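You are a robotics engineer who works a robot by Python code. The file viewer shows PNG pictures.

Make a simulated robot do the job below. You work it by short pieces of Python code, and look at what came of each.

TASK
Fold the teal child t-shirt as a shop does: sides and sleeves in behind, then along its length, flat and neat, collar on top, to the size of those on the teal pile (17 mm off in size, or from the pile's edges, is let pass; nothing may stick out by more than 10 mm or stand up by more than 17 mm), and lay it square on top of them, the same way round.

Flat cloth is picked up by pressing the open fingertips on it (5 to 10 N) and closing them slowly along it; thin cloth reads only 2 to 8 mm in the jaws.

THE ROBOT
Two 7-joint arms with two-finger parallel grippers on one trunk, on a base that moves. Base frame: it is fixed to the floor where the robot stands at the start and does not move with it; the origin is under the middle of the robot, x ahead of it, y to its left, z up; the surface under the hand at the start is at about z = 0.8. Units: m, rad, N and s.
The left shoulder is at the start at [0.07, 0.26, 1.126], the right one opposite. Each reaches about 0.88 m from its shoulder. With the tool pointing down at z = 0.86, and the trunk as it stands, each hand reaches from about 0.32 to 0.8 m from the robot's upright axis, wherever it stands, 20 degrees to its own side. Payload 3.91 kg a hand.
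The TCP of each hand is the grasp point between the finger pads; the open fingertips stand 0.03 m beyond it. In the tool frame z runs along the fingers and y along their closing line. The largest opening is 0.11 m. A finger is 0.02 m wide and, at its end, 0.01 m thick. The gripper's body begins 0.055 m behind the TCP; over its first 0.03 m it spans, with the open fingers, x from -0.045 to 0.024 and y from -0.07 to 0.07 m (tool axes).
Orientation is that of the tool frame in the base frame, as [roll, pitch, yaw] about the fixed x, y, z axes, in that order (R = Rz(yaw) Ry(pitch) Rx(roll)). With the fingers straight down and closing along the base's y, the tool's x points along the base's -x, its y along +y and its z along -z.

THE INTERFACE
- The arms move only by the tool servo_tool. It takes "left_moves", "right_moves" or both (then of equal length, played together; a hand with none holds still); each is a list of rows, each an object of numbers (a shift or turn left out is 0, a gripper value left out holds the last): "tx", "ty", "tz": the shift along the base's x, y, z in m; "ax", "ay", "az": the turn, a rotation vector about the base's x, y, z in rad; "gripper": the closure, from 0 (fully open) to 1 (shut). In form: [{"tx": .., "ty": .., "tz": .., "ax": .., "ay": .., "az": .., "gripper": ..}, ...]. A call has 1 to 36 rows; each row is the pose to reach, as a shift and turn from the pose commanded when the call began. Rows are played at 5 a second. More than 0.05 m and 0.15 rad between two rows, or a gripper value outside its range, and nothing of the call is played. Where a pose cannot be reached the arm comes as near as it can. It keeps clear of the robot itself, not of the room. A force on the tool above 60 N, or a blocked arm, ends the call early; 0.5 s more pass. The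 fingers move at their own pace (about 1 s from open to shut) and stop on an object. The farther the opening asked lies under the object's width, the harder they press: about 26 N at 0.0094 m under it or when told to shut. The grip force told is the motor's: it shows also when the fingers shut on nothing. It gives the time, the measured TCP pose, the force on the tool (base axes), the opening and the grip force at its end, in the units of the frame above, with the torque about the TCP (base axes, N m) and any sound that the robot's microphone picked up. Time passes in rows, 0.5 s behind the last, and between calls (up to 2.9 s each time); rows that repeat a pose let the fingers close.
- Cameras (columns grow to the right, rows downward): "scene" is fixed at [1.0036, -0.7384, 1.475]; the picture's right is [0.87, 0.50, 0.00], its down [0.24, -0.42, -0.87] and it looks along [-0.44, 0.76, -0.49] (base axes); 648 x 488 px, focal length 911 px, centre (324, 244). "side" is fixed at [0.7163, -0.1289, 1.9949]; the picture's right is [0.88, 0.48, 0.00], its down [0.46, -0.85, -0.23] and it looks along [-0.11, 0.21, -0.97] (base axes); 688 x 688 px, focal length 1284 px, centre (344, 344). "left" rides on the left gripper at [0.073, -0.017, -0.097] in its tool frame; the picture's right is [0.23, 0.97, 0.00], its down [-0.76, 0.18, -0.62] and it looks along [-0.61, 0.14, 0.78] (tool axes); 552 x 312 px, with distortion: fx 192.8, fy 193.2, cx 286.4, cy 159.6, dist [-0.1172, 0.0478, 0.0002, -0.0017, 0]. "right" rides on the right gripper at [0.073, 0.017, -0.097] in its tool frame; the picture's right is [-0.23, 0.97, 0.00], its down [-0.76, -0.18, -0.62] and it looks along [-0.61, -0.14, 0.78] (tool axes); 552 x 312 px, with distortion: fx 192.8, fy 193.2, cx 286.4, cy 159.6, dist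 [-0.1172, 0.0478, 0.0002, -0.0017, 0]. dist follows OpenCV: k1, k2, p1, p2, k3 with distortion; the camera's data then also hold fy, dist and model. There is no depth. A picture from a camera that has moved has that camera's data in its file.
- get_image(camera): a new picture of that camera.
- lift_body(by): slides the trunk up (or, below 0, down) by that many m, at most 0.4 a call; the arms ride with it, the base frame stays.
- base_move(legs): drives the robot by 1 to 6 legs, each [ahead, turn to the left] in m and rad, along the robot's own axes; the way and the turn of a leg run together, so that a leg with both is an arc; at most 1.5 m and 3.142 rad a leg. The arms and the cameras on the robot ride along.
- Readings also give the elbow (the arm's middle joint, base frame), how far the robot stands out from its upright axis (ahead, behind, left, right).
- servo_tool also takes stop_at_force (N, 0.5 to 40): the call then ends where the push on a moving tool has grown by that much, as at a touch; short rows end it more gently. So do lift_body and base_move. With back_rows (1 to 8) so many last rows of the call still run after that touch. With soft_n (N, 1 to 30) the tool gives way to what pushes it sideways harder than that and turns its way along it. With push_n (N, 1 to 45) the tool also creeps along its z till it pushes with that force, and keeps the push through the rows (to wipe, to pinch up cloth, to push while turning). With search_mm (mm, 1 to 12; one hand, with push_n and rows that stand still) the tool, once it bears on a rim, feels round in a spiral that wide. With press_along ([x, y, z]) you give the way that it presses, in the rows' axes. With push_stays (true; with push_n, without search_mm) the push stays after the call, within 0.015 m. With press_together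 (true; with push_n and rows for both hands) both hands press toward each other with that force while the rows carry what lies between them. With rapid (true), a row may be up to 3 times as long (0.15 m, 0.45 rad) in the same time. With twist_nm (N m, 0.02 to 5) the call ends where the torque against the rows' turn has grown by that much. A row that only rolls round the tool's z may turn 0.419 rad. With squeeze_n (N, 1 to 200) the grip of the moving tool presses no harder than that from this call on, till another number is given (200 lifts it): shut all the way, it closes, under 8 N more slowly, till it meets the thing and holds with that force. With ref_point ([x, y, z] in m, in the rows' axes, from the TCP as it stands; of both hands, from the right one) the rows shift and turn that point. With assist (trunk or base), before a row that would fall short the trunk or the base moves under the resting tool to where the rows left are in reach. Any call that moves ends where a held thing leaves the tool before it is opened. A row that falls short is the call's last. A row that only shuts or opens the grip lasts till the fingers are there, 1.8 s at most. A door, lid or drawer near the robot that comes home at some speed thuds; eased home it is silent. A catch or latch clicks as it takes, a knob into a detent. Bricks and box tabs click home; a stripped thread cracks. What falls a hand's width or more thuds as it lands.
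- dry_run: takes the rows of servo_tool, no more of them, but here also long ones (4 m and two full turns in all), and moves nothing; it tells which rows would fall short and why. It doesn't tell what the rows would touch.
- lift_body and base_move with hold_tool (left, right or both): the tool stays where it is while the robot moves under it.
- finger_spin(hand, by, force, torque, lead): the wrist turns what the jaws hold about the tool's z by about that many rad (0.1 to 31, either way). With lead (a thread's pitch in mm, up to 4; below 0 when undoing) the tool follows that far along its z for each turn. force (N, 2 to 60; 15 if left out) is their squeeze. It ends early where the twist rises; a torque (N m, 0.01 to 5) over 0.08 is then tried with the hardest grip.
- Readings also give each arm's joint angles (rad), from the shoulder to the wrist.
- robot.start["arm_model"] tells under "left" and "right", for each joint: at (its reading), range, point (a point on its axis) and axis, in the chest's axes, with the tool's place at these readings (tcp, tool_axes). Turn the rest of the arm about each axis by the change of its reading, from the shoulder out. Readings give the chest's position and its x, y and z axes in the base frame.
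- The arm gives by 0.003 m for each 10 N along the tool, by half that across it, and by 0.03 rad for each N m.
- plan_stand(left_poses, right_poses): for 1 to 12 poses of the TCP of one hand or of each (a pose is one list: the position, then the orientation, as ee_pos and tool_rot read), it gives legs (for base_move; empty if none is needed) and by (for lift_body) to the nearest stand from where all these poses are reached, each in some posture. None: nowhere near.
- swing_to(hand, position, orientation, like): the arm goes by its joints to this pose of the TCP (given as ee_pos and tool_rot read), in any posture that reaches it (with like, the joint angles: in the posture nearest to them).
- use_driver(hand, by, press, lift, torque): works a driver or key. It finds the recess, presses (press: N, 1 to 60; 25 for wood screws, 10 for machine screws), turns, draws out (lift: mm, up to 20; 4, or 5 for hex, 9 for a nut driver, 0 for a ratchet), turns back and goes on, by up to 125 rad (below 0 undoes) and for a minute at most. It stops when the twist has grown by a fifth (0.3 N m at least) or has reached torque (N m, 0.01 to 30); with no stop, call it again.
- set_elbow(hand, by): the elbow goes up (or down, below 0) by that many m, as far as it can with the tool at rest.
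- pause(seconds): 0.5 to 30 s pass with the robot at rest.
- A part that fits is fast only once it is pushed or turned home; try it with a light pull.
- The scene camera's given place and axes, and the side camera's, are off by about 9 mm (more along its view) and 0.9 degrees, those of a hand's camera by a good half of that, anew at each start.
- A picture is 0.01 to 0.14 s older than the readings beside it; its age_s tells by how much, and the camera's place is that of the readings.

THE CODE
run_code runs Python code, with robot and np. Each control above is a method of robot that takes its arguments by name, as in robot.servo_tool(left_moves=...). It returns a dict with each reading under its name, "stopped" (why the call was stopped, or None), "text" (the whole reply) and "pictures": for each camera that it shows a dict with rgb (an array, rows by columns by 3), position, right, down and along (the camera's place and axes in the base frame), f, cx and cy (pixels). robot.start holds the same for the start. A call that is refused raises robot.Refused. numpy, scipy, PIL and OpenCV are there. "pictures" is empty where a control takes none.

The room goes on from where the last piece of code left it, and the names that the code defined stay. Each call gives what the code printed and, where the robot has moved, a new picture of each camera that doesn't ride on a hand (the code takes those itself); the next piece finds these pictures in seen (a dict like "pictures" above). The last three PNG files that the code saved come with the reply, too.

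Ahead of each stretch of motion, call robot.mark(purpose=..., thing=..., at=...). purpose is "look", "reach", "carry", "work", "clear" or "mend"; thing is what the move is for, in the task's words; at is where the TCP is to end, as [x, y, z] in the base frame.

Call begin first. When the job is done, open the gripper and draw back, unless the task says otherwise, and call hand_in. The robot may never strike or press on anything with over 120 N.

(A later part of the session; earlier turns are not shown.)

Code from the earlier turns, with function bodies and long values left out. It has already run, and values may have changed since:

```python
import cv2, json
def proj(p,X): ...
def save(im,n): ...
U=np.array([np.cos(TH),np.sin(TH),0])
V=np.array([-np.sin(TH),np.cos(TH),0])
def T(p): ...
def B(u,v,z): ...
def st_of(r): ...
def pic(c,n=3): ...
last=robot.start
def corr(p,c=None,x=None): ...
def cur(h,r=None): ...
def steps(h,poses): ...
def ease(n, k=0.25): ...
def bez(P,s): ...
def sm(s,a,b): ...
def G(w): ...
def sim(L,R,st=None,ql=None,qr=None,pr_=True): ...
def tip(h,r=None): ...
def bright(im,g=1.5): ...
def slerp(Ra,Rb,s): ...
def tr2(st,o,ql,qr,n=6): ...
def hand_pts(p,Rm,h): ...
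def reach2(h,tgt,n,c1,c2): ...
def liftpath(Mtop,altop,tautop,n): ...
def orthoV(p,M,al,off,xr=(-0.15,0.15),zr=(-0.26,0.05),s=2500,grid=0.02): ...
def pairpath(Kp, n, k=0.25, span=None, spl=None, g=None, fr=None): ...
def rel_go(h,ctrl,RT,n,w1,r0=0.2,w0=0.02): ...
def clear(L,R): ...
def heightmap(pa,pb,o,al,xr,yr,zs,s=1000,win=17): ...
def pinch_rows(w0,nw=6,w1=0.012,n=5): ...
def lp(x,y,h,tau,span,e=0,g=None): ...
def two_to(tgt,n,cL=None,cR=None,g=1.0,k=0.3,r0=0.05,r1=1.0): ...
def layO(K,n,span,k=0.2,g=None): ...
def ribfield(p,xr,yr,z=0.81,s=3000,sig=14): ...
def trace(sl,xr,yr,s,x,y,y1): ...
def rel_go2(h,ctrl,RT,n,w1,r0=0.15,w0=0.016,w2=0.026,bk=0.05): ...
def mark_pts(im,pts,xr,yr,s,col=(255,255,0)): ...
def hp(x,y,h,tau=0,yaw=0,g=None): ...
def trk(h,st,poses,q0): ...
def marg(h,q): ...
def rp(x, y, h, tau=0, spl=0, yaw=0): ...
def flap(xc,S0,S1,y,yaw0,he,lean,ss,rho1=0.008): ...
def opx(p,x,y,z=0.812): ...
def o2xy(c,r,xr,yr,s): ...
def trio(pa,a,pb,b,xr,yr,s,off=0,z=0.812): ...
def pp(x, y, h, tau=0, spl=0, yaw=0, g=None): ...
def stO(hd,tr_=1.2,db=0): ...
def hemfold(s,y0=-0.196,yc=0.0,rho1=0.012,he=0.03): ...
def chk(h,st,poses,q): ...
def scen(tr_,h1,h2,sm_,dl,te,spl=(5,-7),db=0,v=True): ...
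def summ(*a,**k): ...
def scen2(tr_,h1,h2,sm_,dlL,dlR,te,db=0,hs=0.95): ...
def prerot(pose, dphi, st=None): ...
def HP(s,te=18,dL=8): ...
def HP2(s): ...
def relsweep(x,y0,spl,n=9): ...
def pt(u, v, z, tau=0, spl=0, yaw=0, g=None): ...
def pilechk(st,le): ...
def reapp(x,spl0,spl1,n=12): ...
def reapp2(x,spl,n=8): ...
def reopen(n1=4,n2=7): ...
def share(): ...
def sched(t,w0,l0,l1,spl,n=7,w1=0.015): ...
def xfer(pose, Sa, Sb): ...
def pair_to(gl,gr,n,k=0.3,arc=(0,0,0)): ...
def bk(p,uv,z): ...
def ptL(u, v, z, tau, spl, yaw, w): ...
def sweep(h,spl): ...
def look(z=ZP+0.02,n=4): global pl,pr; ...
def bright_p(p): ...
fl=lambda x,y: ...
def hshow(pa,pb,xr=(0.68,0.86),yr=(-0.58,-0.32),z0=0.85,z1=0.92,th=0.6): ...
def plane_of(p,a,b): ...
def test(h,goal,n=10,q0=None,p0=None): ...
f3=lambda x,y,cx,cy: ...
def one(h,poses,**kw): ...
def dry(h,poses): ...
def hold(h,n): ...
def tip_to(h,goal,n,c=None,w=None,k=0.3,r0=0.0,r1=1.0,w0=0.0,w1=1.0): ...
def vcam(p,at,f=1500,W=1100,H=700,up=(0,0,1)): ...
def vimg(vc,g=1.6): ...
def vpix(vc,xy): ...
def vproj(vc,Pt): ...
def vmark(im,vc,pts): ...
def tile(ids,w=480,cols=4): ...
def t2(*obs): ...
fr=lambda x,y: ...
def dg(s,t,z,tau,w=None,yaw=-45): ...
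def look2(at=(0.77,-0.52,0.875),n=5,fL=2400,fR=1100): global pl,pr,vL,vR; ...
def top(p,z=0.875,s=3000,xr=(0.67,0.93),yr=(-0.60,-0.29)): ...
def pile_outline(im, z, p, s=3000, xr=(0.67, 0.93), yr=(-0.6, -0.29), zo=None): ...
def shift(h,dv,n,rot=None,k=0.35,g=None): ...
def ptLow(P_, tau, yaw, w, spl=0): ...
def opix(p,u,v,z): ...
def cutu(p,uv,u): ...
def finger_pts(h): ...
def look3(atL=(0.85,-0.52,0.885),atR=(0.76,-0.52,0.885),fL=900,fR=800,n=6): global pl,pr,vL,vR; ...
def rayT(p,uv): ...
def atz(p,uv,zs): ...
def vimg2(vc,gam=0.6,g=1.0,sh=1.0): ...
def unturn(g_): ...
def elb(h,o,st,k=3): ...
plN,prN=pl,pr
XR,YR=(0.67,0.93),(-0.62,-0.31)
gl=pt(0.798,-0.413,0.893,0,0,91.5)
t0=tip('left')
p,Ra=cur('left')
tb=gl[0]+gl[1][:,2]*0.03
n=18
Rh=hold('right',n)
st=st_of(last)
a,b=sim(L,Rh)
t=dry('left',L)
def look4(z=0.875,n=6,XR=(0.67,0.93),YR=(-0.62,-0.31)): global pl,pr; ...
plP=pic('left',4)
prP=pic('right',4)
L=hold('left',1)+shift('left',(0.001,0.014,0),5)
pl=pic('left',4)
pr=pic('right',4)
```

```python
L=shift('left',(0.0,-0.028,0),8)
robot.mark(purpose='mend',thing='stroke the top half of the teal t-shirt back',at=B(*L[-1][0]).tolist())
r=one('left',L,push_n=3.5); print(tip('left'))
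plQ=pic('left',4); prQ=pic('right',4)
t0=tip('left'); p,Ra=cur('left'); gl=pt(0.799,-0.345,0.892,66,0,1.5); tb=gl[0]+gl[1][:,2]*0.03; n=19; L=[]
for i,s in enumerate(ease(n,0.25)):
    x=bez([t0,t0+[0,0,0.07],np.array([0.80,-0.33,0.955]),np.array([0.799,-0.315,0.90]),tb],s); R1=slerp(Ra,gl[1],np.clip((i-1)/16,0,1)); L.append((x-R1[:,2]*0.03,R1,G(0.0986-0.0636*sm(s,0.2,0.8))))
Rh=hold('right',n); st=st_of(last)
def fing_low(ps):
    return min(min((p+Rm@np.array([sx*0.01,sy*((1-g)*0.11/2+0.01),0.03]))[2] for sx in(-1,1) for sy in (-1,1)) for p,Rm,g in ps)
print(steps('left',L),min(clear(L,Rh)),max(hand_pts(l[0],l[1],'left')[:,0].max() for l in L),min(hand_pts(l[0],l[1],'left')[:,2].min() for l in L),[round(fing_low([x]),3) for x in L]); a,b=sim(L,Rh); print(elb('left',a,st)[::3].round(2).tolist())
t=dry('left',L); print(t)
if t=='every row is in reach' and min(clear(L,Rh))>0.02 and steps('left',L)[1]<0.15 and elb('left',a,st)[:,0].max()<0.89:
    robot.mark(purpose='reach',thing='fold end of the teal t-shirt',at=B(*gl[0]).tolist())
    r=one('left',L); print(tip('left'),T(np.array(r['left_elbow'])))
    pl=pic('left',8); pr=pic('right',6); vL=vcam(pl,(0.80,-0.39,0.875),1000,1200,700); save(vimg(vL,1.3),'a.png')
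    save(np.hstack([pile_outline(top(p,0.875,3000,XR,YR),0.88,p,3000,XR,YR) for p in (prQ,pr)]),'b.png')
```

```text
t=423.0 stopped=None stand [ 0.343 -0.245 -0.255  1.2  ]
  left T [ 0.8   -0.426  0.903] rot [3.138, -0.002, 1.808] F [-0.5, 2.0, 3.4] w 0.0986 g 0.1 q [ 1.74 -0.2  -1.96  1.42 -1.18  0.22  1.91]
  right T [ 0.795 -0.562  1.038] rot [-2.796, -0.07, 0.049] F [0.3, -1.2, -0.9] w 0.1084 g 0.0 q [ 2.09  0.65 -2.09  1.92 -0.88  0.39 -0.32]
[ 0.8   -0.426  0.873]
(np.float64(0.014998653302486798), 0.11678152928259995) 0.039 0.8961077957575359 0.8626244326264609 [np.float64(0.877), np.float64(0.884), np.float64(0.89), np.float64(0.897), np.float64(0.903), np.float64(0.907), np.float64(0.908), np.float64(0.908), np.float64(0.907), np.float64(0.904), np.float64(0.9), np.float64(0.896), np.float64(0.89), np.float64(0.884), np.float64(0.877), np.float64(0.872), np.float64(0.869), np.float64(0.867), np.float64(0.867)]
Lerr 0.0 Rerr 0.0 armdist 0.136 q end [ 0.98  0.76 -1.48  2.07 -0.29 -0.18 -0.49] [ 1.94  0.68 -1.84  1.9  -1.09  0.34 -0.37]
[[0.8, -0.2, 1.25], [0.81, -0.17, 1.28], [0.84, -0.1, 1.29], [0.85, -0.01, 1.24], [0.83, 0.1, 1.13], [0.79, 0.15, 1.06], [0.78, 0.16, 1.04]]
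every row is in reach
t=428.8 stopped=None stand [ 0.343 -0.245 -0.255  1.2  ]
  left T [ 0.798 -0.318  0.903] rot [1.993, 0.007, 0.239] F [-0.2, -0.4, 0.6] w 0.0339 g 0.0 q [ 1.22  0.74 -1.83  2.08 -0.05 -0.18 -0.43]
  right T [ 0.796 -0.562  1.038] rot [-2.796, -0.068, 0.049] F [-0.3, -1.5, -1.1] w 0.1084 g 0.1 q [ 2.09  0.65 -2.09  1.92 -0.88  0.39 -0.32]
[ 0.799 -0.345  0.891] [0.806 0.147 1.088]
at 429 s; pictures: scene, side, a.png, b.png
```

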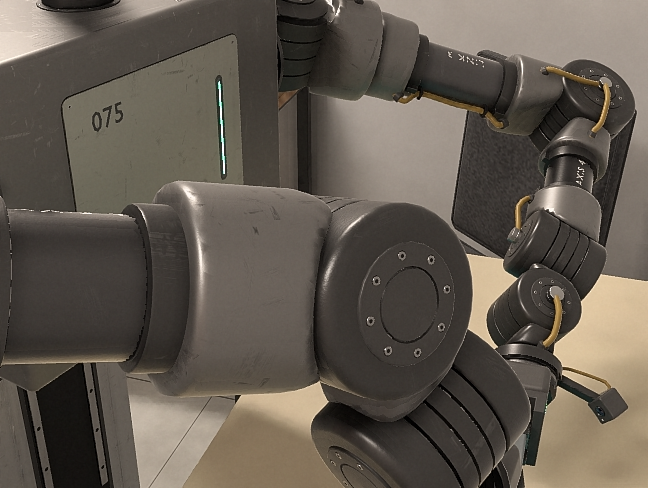

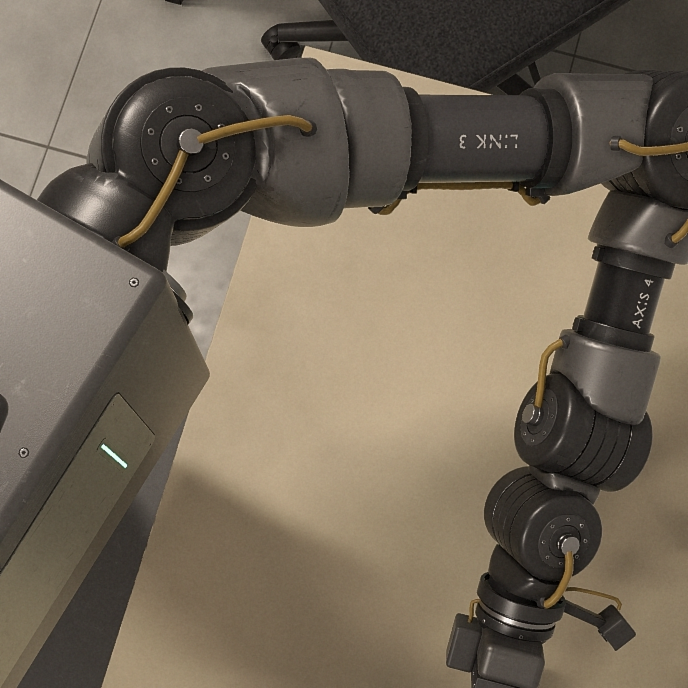

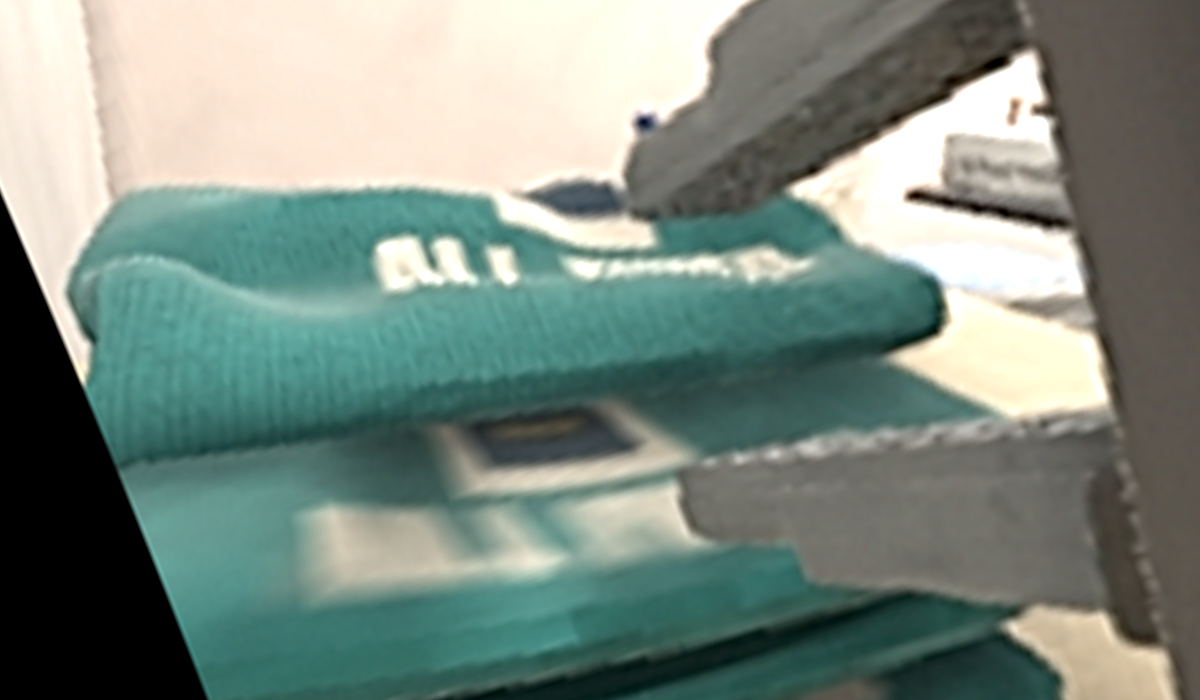

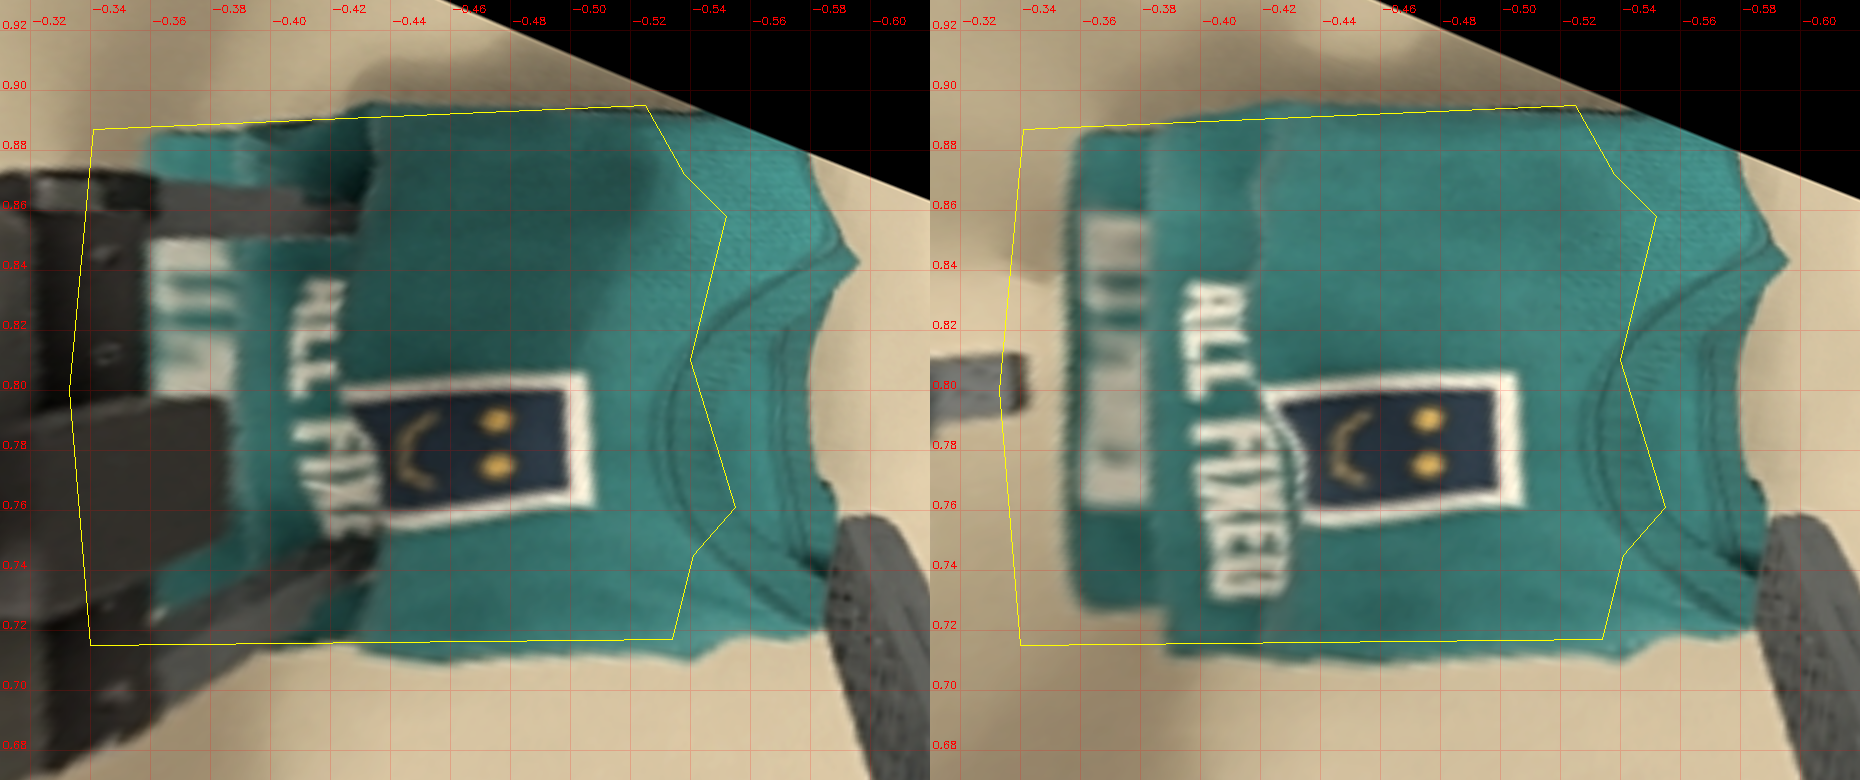

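```python
def cutv(p,uv,v):
    c,dd=rayT(p,uv); return (c+dd*(v-c[1])/dd[1]).round(3).tolist()
print(T(vL['c']))
for nm,q in [('nose low',(600,388)),('nose mid',(600,345)),('nose top',(600,283)),('near end',(945,310)),('near low',(890,352)),('far low',(120,465)),('far top',(140,258)),('ruck top',(350,187)),('ruck print',(570,182)),('pile print edge',(600,400))]:
    print(nm,[cutv(pl,vpix(vL,q),v) for v in (-0.385,-0.392,-0.40,-0.44)])
fr_=lambda u,v: opix(pr,u,v,0.875)
print('A bottom',t2((pl,vpix(vL,(385,292))),(pr,fr_(0.835,-0.395))),'L end',t2((pl,vpix(vL,(512,282))),(pr,fr_(0.797,-0.397))))
print('A top',t2((pl,vpix(vL,(378,240))),(pr,fr_(0.836,-0.413))))
print('near corner',t2((pl,vpix(vL,(945,310))),(pr,fr_(0.712,-0.388))))
```

```text
[ 0.87  -0.222  0.93 ]
nose low [[0.802, -0.385, 0.869], [0.799, -0.392, 0.867], [0.796, -0.4, 0.864], [0.779, -0.44, 0.849]]
nose mid [[0.802, -0.385, 0.878], [0.799, -0.392, 0.875], [0.796, -0.4, 0.873], [0.779, -0.44, 0.86]]
nose top [[0.802, -0.385, 0.889], [0.799, -0.392, 0.888], [0.796, -0.4, 0.886], [0.779, -0.44, 0.876]]
near end [[0.722, -0.385, 0.876], [0.716, -0.392, 0.874], [0.709, -0.4, 0.871], [0.673, -0.44, 0.858]]
near low [[0.736, -0.385, 0.869], [0.73, -0.392, 0.866], [0.723, -0.4, 0.863], [0.691, -0.44, 0.848]]
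far low [[0.884, -0.385, 0.867], [0.885, -0.392, 0.864], [0.885, -0.4, 0.861], [0.889, -0.44, 0.846]]
far top [[0.877, -0.385, 0.9], [0.877, -0.392, 0.898], [0.878, -0.4, 0.897], [0.88, -0.44, 0.89]]
ruck top [[0.845, -0.385, 0.909], [0.844, -0.392, 0.908], [0.843, -0.4, 0.907], [0.837, -0.44, 0.902]]
ruck print [[0.808, -0.385, 0.908], [0.805, -0.392, 0.907], [0.802, -0.4, 0.906], [0.787, -0.44, 0.9]]
pile print edge [[0.802, -0.385, 0.867], [0.799, -0.392, 0.864], [0.796, -0.4, 0.861], [0.779, -0.44, 0.846]]
A bottom (array([ 0.836, -0.406,  0.886]), [[-0.1, 0.8], [-0.1, -0.5]]) L end (array([ 0.805, -0.41 ,  0.887]), [[0.1, 5.8], [-0.3, -3.7]])
A top (array([ 0.836, -0.427,  0.892]), [[0.3, -1.5], [0.3, 1.0]])
near corner (array([ 0.715, -0.391,  0.876]), [[0.6, 1.8], [0.4, -1.1]])
at 429 s; pictures: none, as the robot has not moved
```

```python
p,Ra=cur('left'); w0=last['left_width']; f0=tip('left')-Ra[:,1]*w0/2; print(f0)
L=[]
for s in ease(8,0.3):
    x=bez([f0,np.array([0.80,-0.362,0.867]),np.array([0.80,-0.375,0.868]),np.array([0.80,-0.407,0.868])],s); L.append(ptL(*x,66-6*s,0,1.5,0.034))
print(np.array([l[0]+l[1][:,2]*0.03-l[1][:,1]*0.017 for l in L]).round(4)); print(dry('left',L))
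robot.mark(purpose='reach',thing='fold end of the teal t-shirt',at=B(*L[-1][0]).tolist())
r=one('left',L)
plR,prR=pl,pr
pl=pic('left',6); pr=pic('right',4); vL=vcam(pl,(0.80,-0.40,0.875),1000,1200,700); save(vimg(vL,1.3),'a.png')
save(np.hstack([pile_outline(top(p,0.875,3000,XR,YR),0.88,p,3000,XR,YR) for p in (prR,pr)]),'b.png')
```

```text
[ 0.799 -0.339  0.875]
[[ 0.799 -0.342  0.874]
 [ 0.799 -0.35   0.872]
 [ 0.8   -0.36   0.87 ]
 [ 0.8   -0.37   0.869]
 [ 0.8   -0.38   0.868]
 [ 0.8   -0.392  0.868]
 [ 0.8   -0.402  0.868]
 [ 0.8   -0.407  0.868]]
every row is in reach
t=430.8 stopped=None stand [ 0.343 -0.245 -0.255  1.2  ]
  left T [ 0.799 -0.389  0.899] rot [2.093, 0.0, 0.239] F [0.1, 1.2, 3.5] w 0.0336 g 0.0 q [ 1.28  0.52 -1.83  1.97 -0.18 -0.3  -0.28]
  right T [ 0.795 -0.562  1.038] rot [-2.796, -0.068, 0.049] F [0.1, -1.2, -1.5] w 0.1084 g 0.1 q [ 2.09  0.64 -2.09  1.92 -0.88  0.39 -0.32]
at 432 s; pictures: scene, side, a.png, b.png
```

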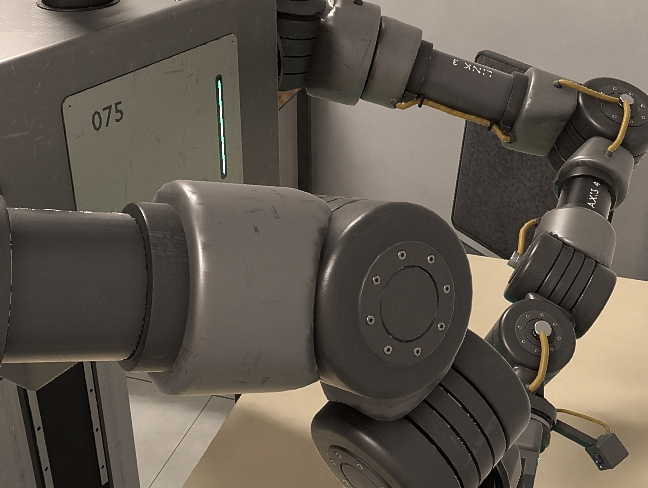

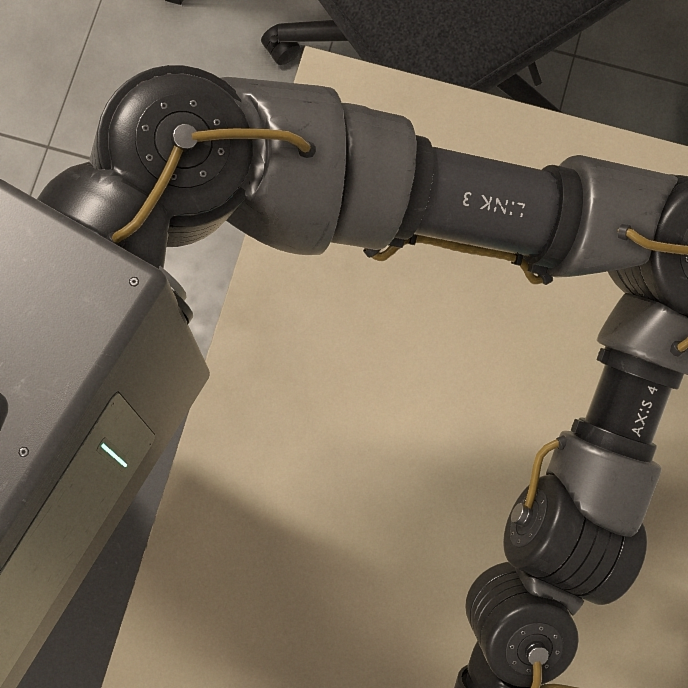

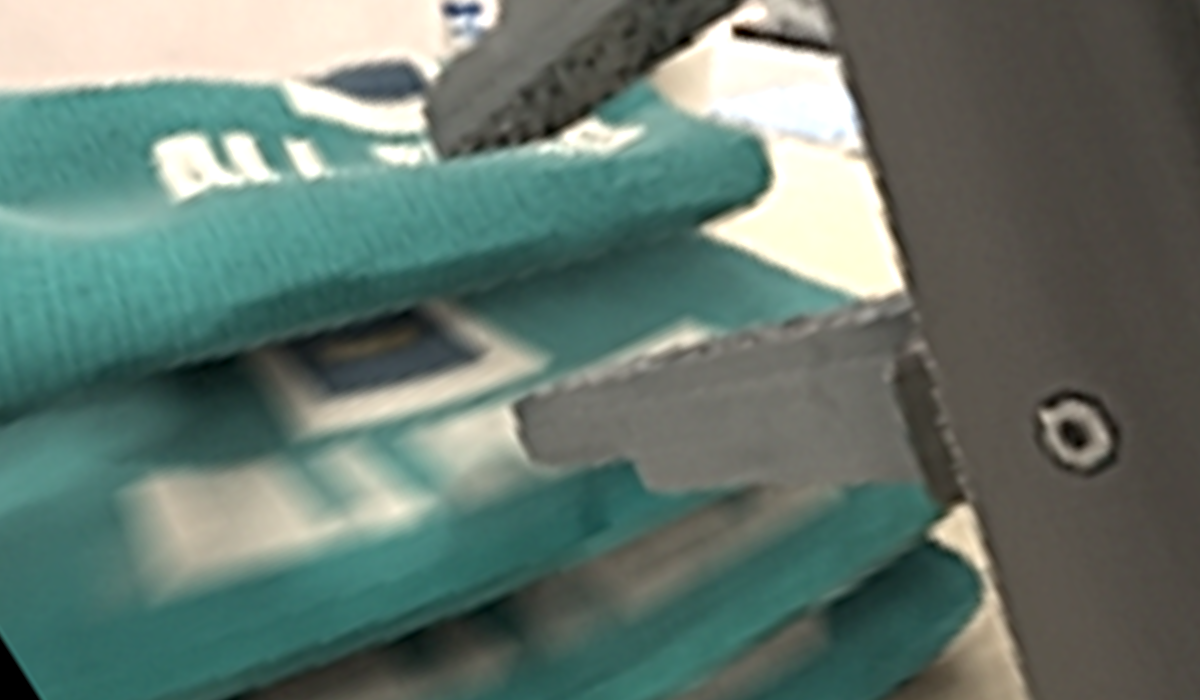

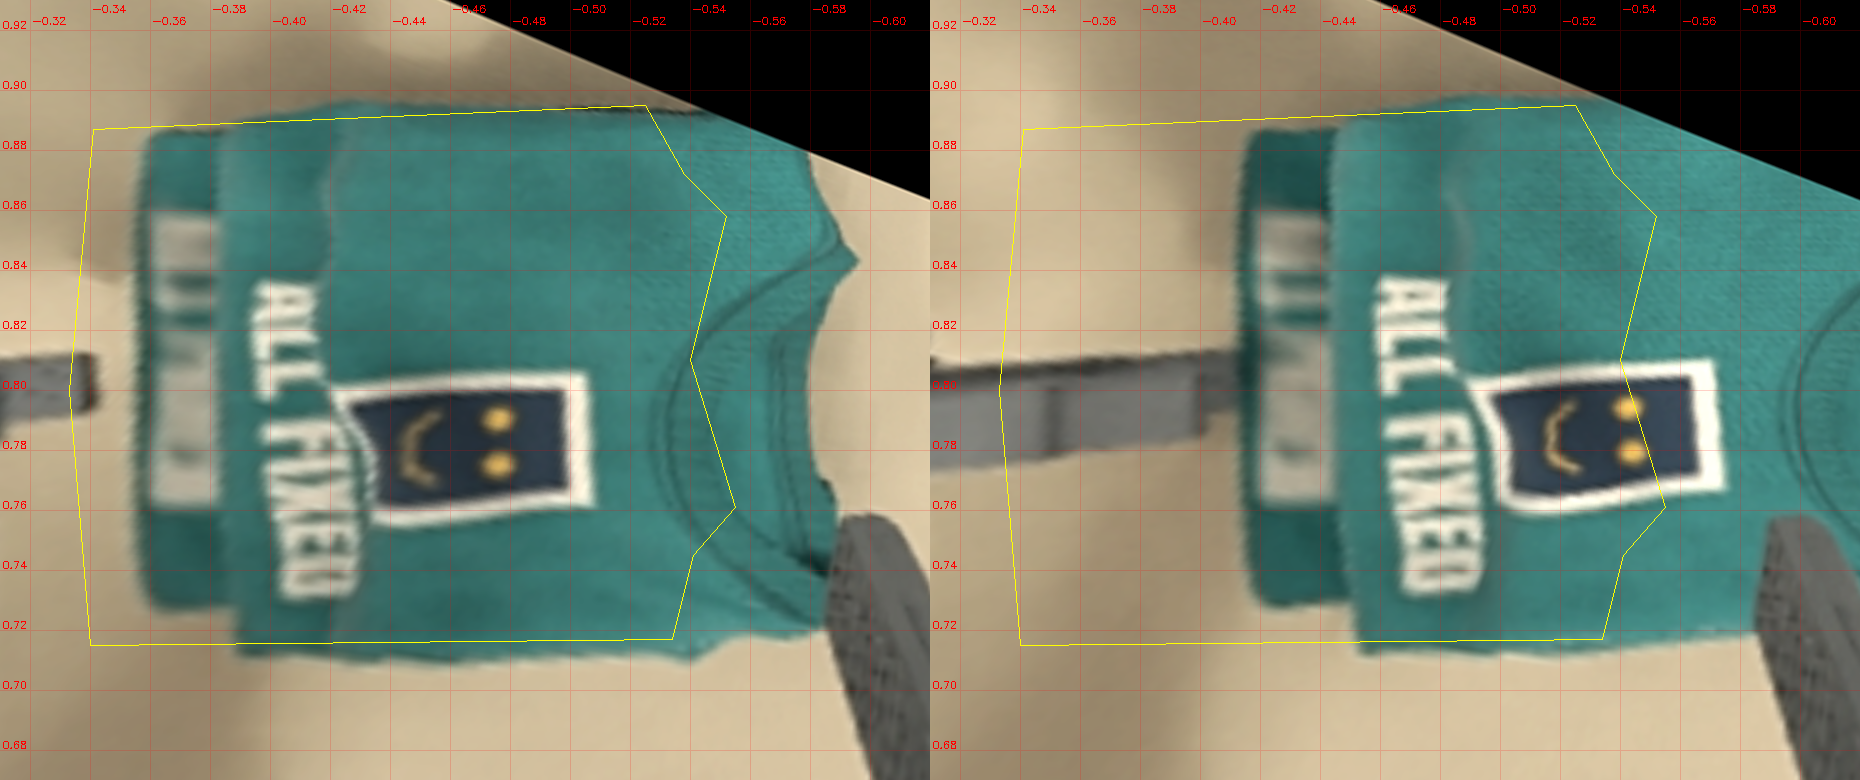

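```python
prS=pr; plS=pl
L=shift('left',(0.0,0.04,0.0),7)
robot.mark(purpose='mend',thing='slide the teal pile back to its place',at=B(*(L[-1][0]+[0,0.023,0])).tolist())
r=one('left',L)
pl=pic('left',4); pr=pic('right',4); vL=vcam(pl,(0.80,-0.39,0.875),1000,1200,700); save(vimg(vL,1.3),'a.png')
save(np.hstack([pile_outline(top(p,0.859,3000,XR,YR),0.88,p,3000,XR,YR) for p in (prR,pr)]),'b.png')
```

```text
t=433.8 stopped=None stand [ 0.343 -0.245 -0.255  1.2  ]
  left T [ 0.8   -0.349  0.898] rot [2.093, 0.0, 0.237] F [0.1, -0.6, 0.5] w 0.0339 g 0.0 q [ 1.27  0.64 -1.83  2.04 -0.17 -0.27 -0.32]
  right T [ 0.796 -0.562  1.038] rot [-2.796, -0.068, 0.049] F [-0.3, -1.1, -1.2] w 0.1084 g 0.1 q [ 2.09  0.65 -2.09  1.92 -0.88  0.39 -0.32]
at 434 s; pictures: scene, side, a.png, b.png
```

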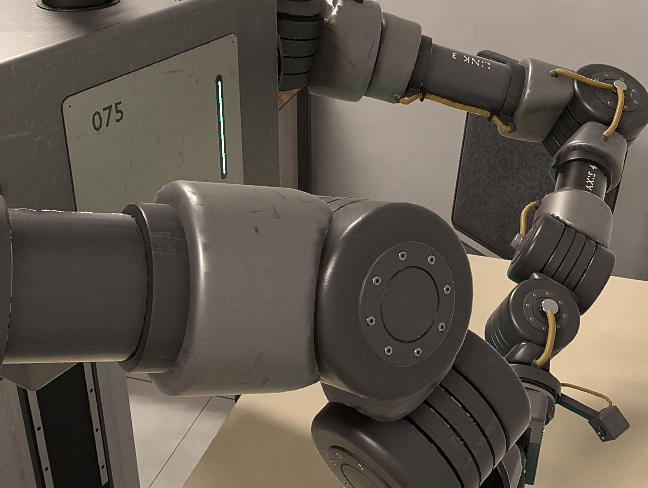

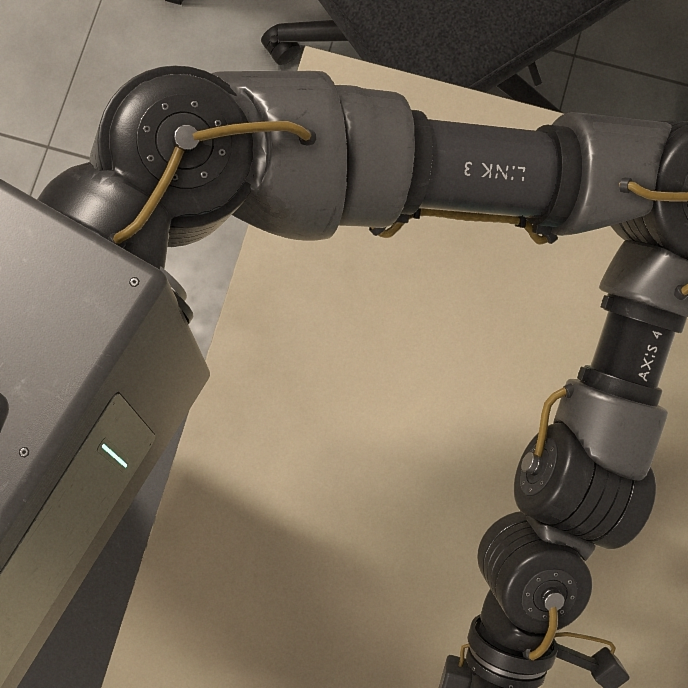

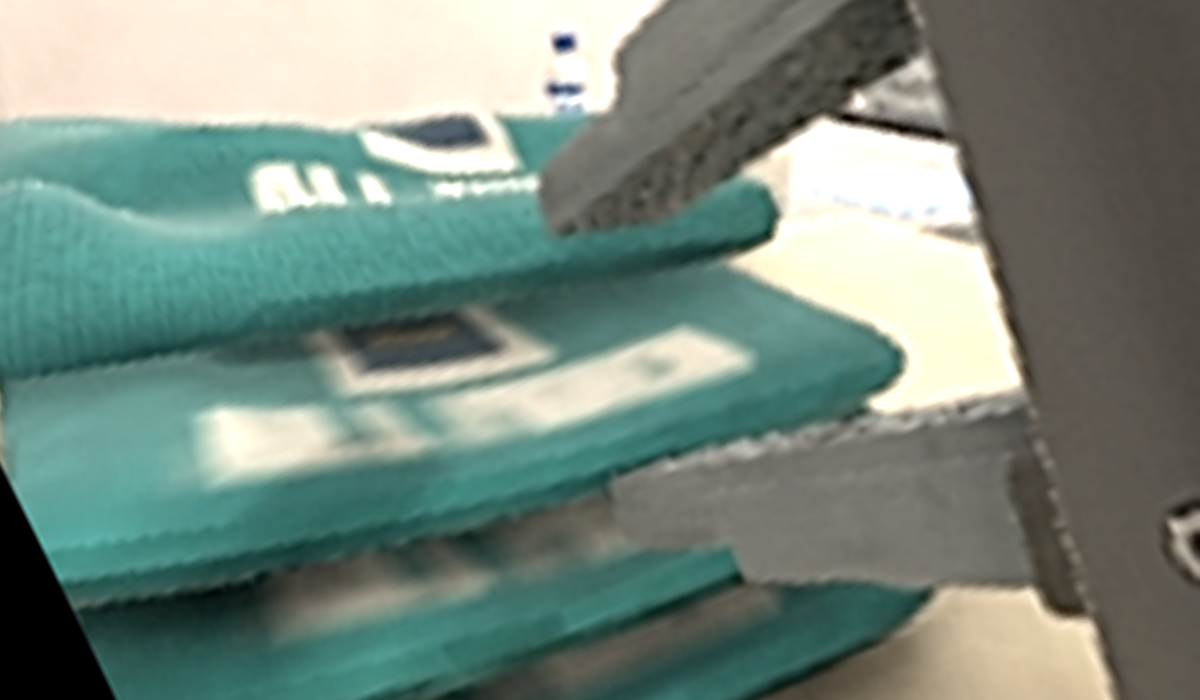

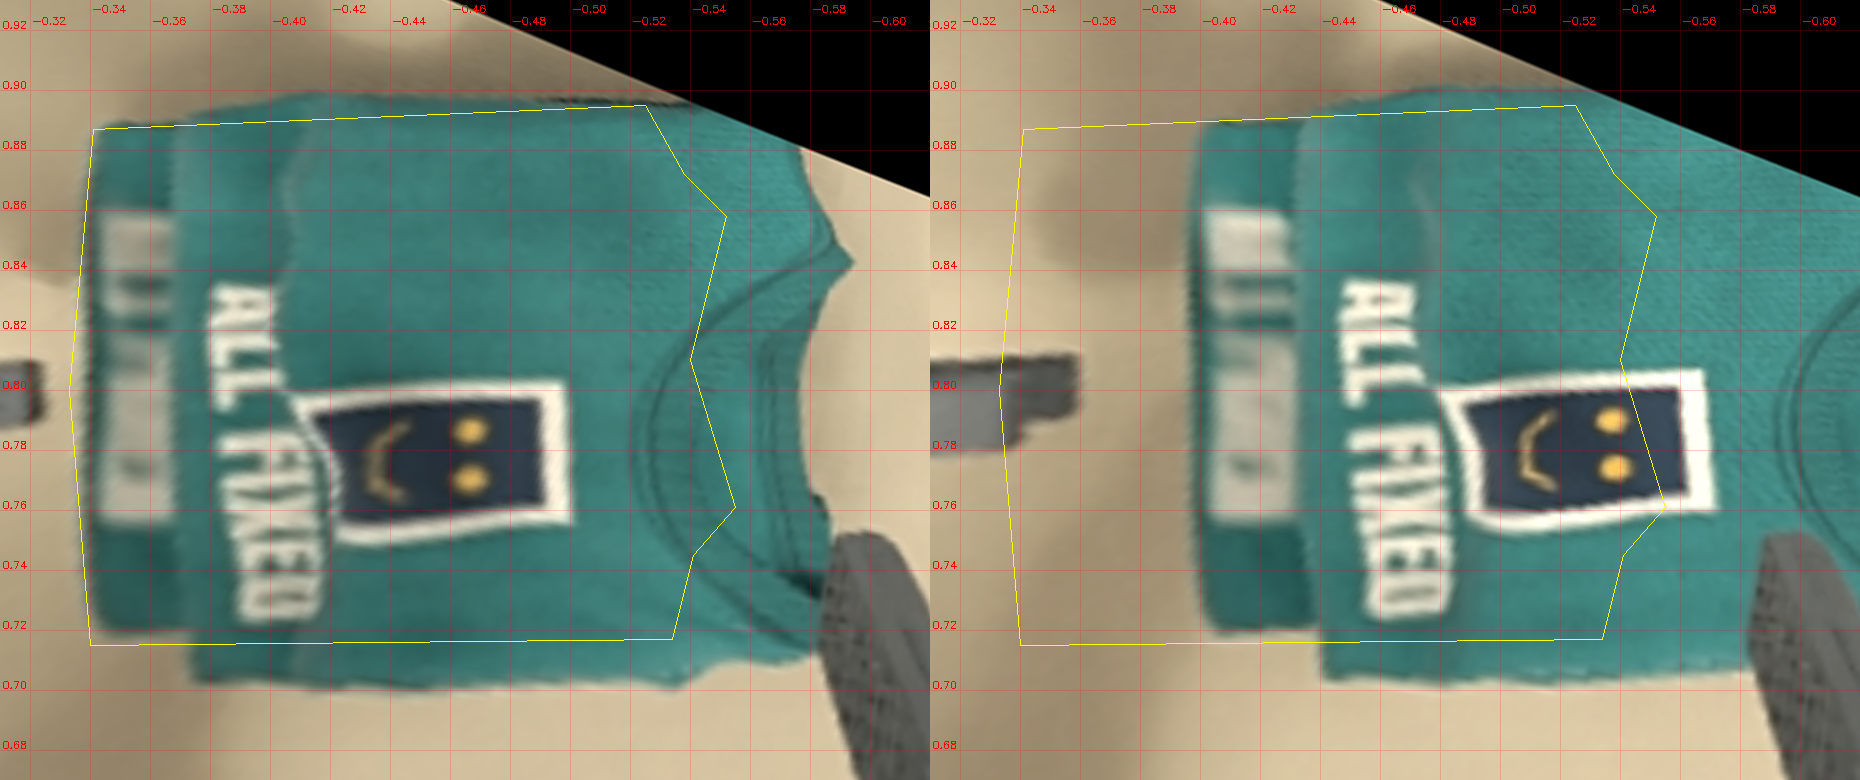

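```python
plT=pic('left',8); prT=pic('right',8)
X2,Y2=(0.68,0.92),(-0.66,-0.36)
save(np.hstack([top(p,0.87,3000,X2,Y2) for p in (prS,prT)]),'a.png')
# left-camera views projected on the pile's left face
def faceV(p,v,ur=(0.68,0.92),zr=(0.79,0.92),s=3500):
    us=ur[1]-np.arange(int((ur[1]-ur[0])*s))/s; zs=zr[1]-np.arange(int((zr[1]-zr[0])*s))/s
    X=us[None,:,None]*U+v*V+zs[:,None,None]*np.array([0,0,1.]); uv=np.nan_to_num(proj(corr(p),X),nan=-10).astype(np.float32); im=cv2.remap(bright(p['rgb'],1.3),uv[...,0],uv[...,1],cv2.INTER_CUBIC)
    for z in np.arange(0.80,0.92,0.01): y=int((zr[1]-z)*s); cv2.line(im,(0,y),(25,y),(255,0,0),1); cv2.putText(im,'%.2f'%z,(28,y+4),0,0.4,(255,0,0),1); cv2.line(im,(im.shape[1]-200,y),(im.shape[1],y),(255,0,0),1)
    return im
save(np.vstack([faceV(plR,-0.335),faceV(plS,-0.395),faceV(plT,-0.395)]),'b.png')
```

```text
at 434 s; pictures: a.png, b.png
```

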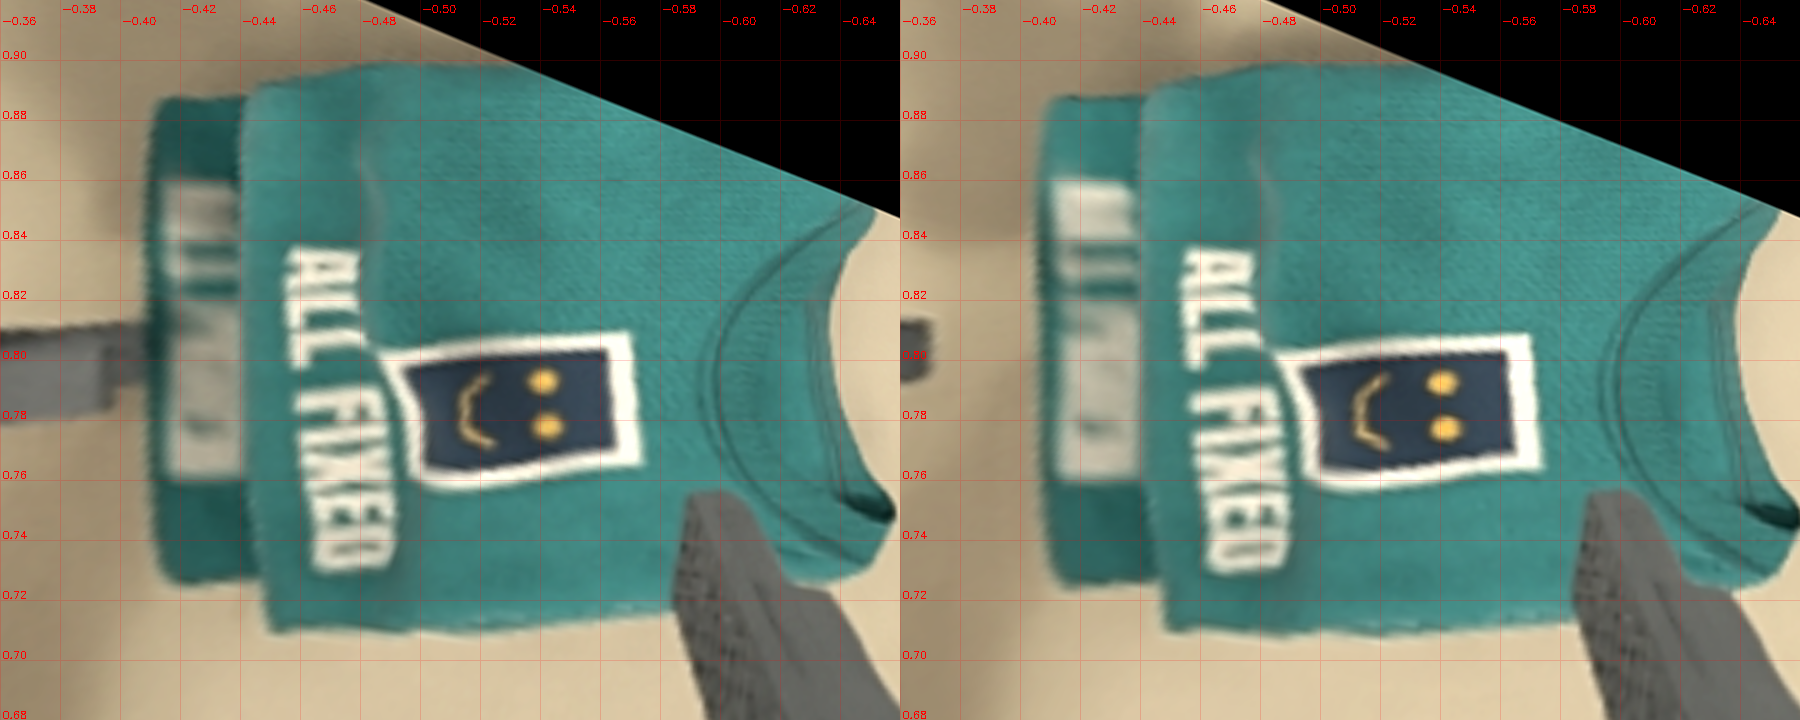

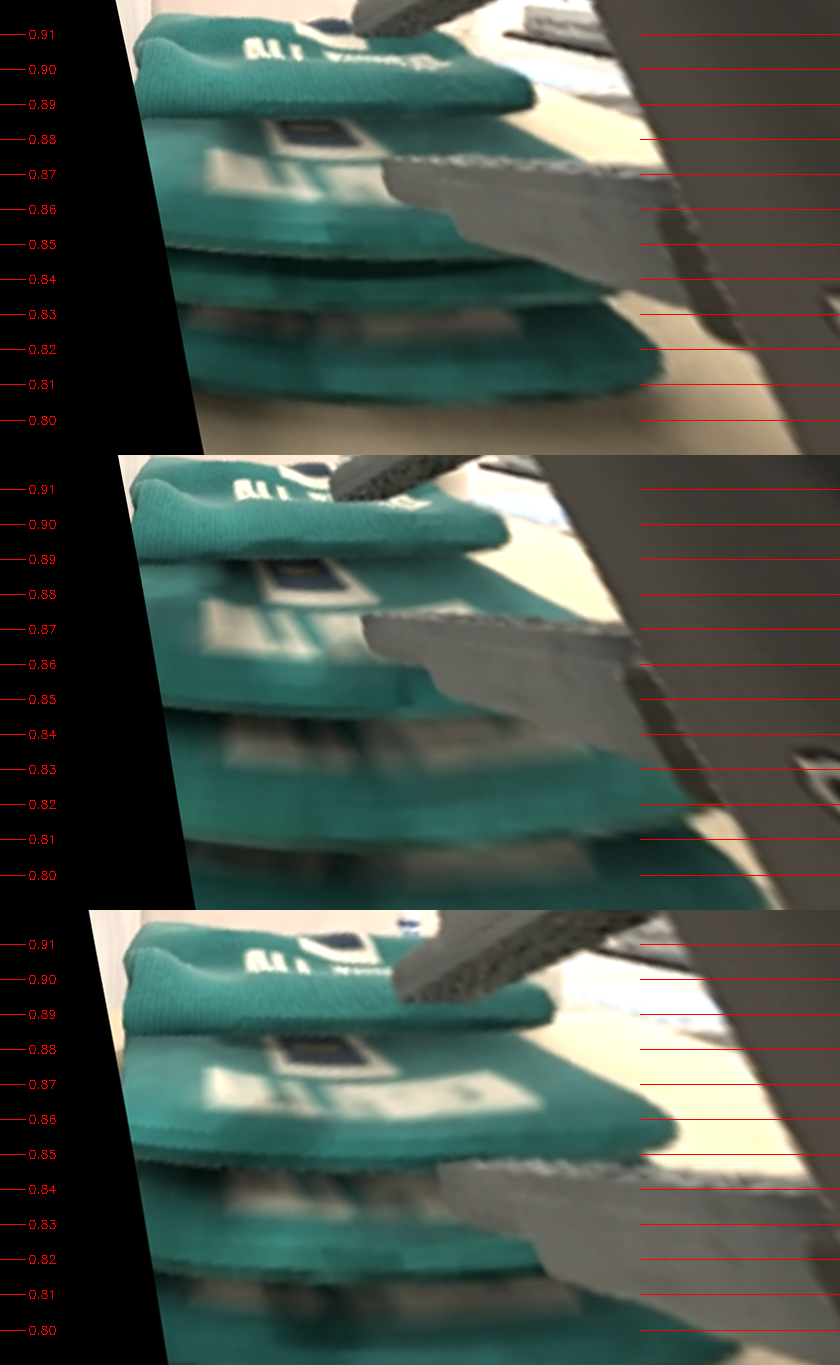

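```python
va=vcam(plR,(0.79,-0.34,0.835),620,900,700); vb=vcam(plT,(0.79,-0.375,0.835),640,900,700)
save(np.hstack([vimg(va,1.6),vimg(vb,1.6)]),'a.png'); print(T(va['c']),T(vb['c']))
ims=[]
for z in (0.859,0.840,0.821):
    ims.append(np.vstack([top(p,z,2500,(0.68,0.92),(-0.46,-0.30)) for p in (plR,plT)]))
save(np.hstack(ims),'b.png')
```

```text
[ 0.87  -0.222  0.93 ] [ 0.871 -0.256  0.935]
at 434 s; pictures: a.png, b.png
```

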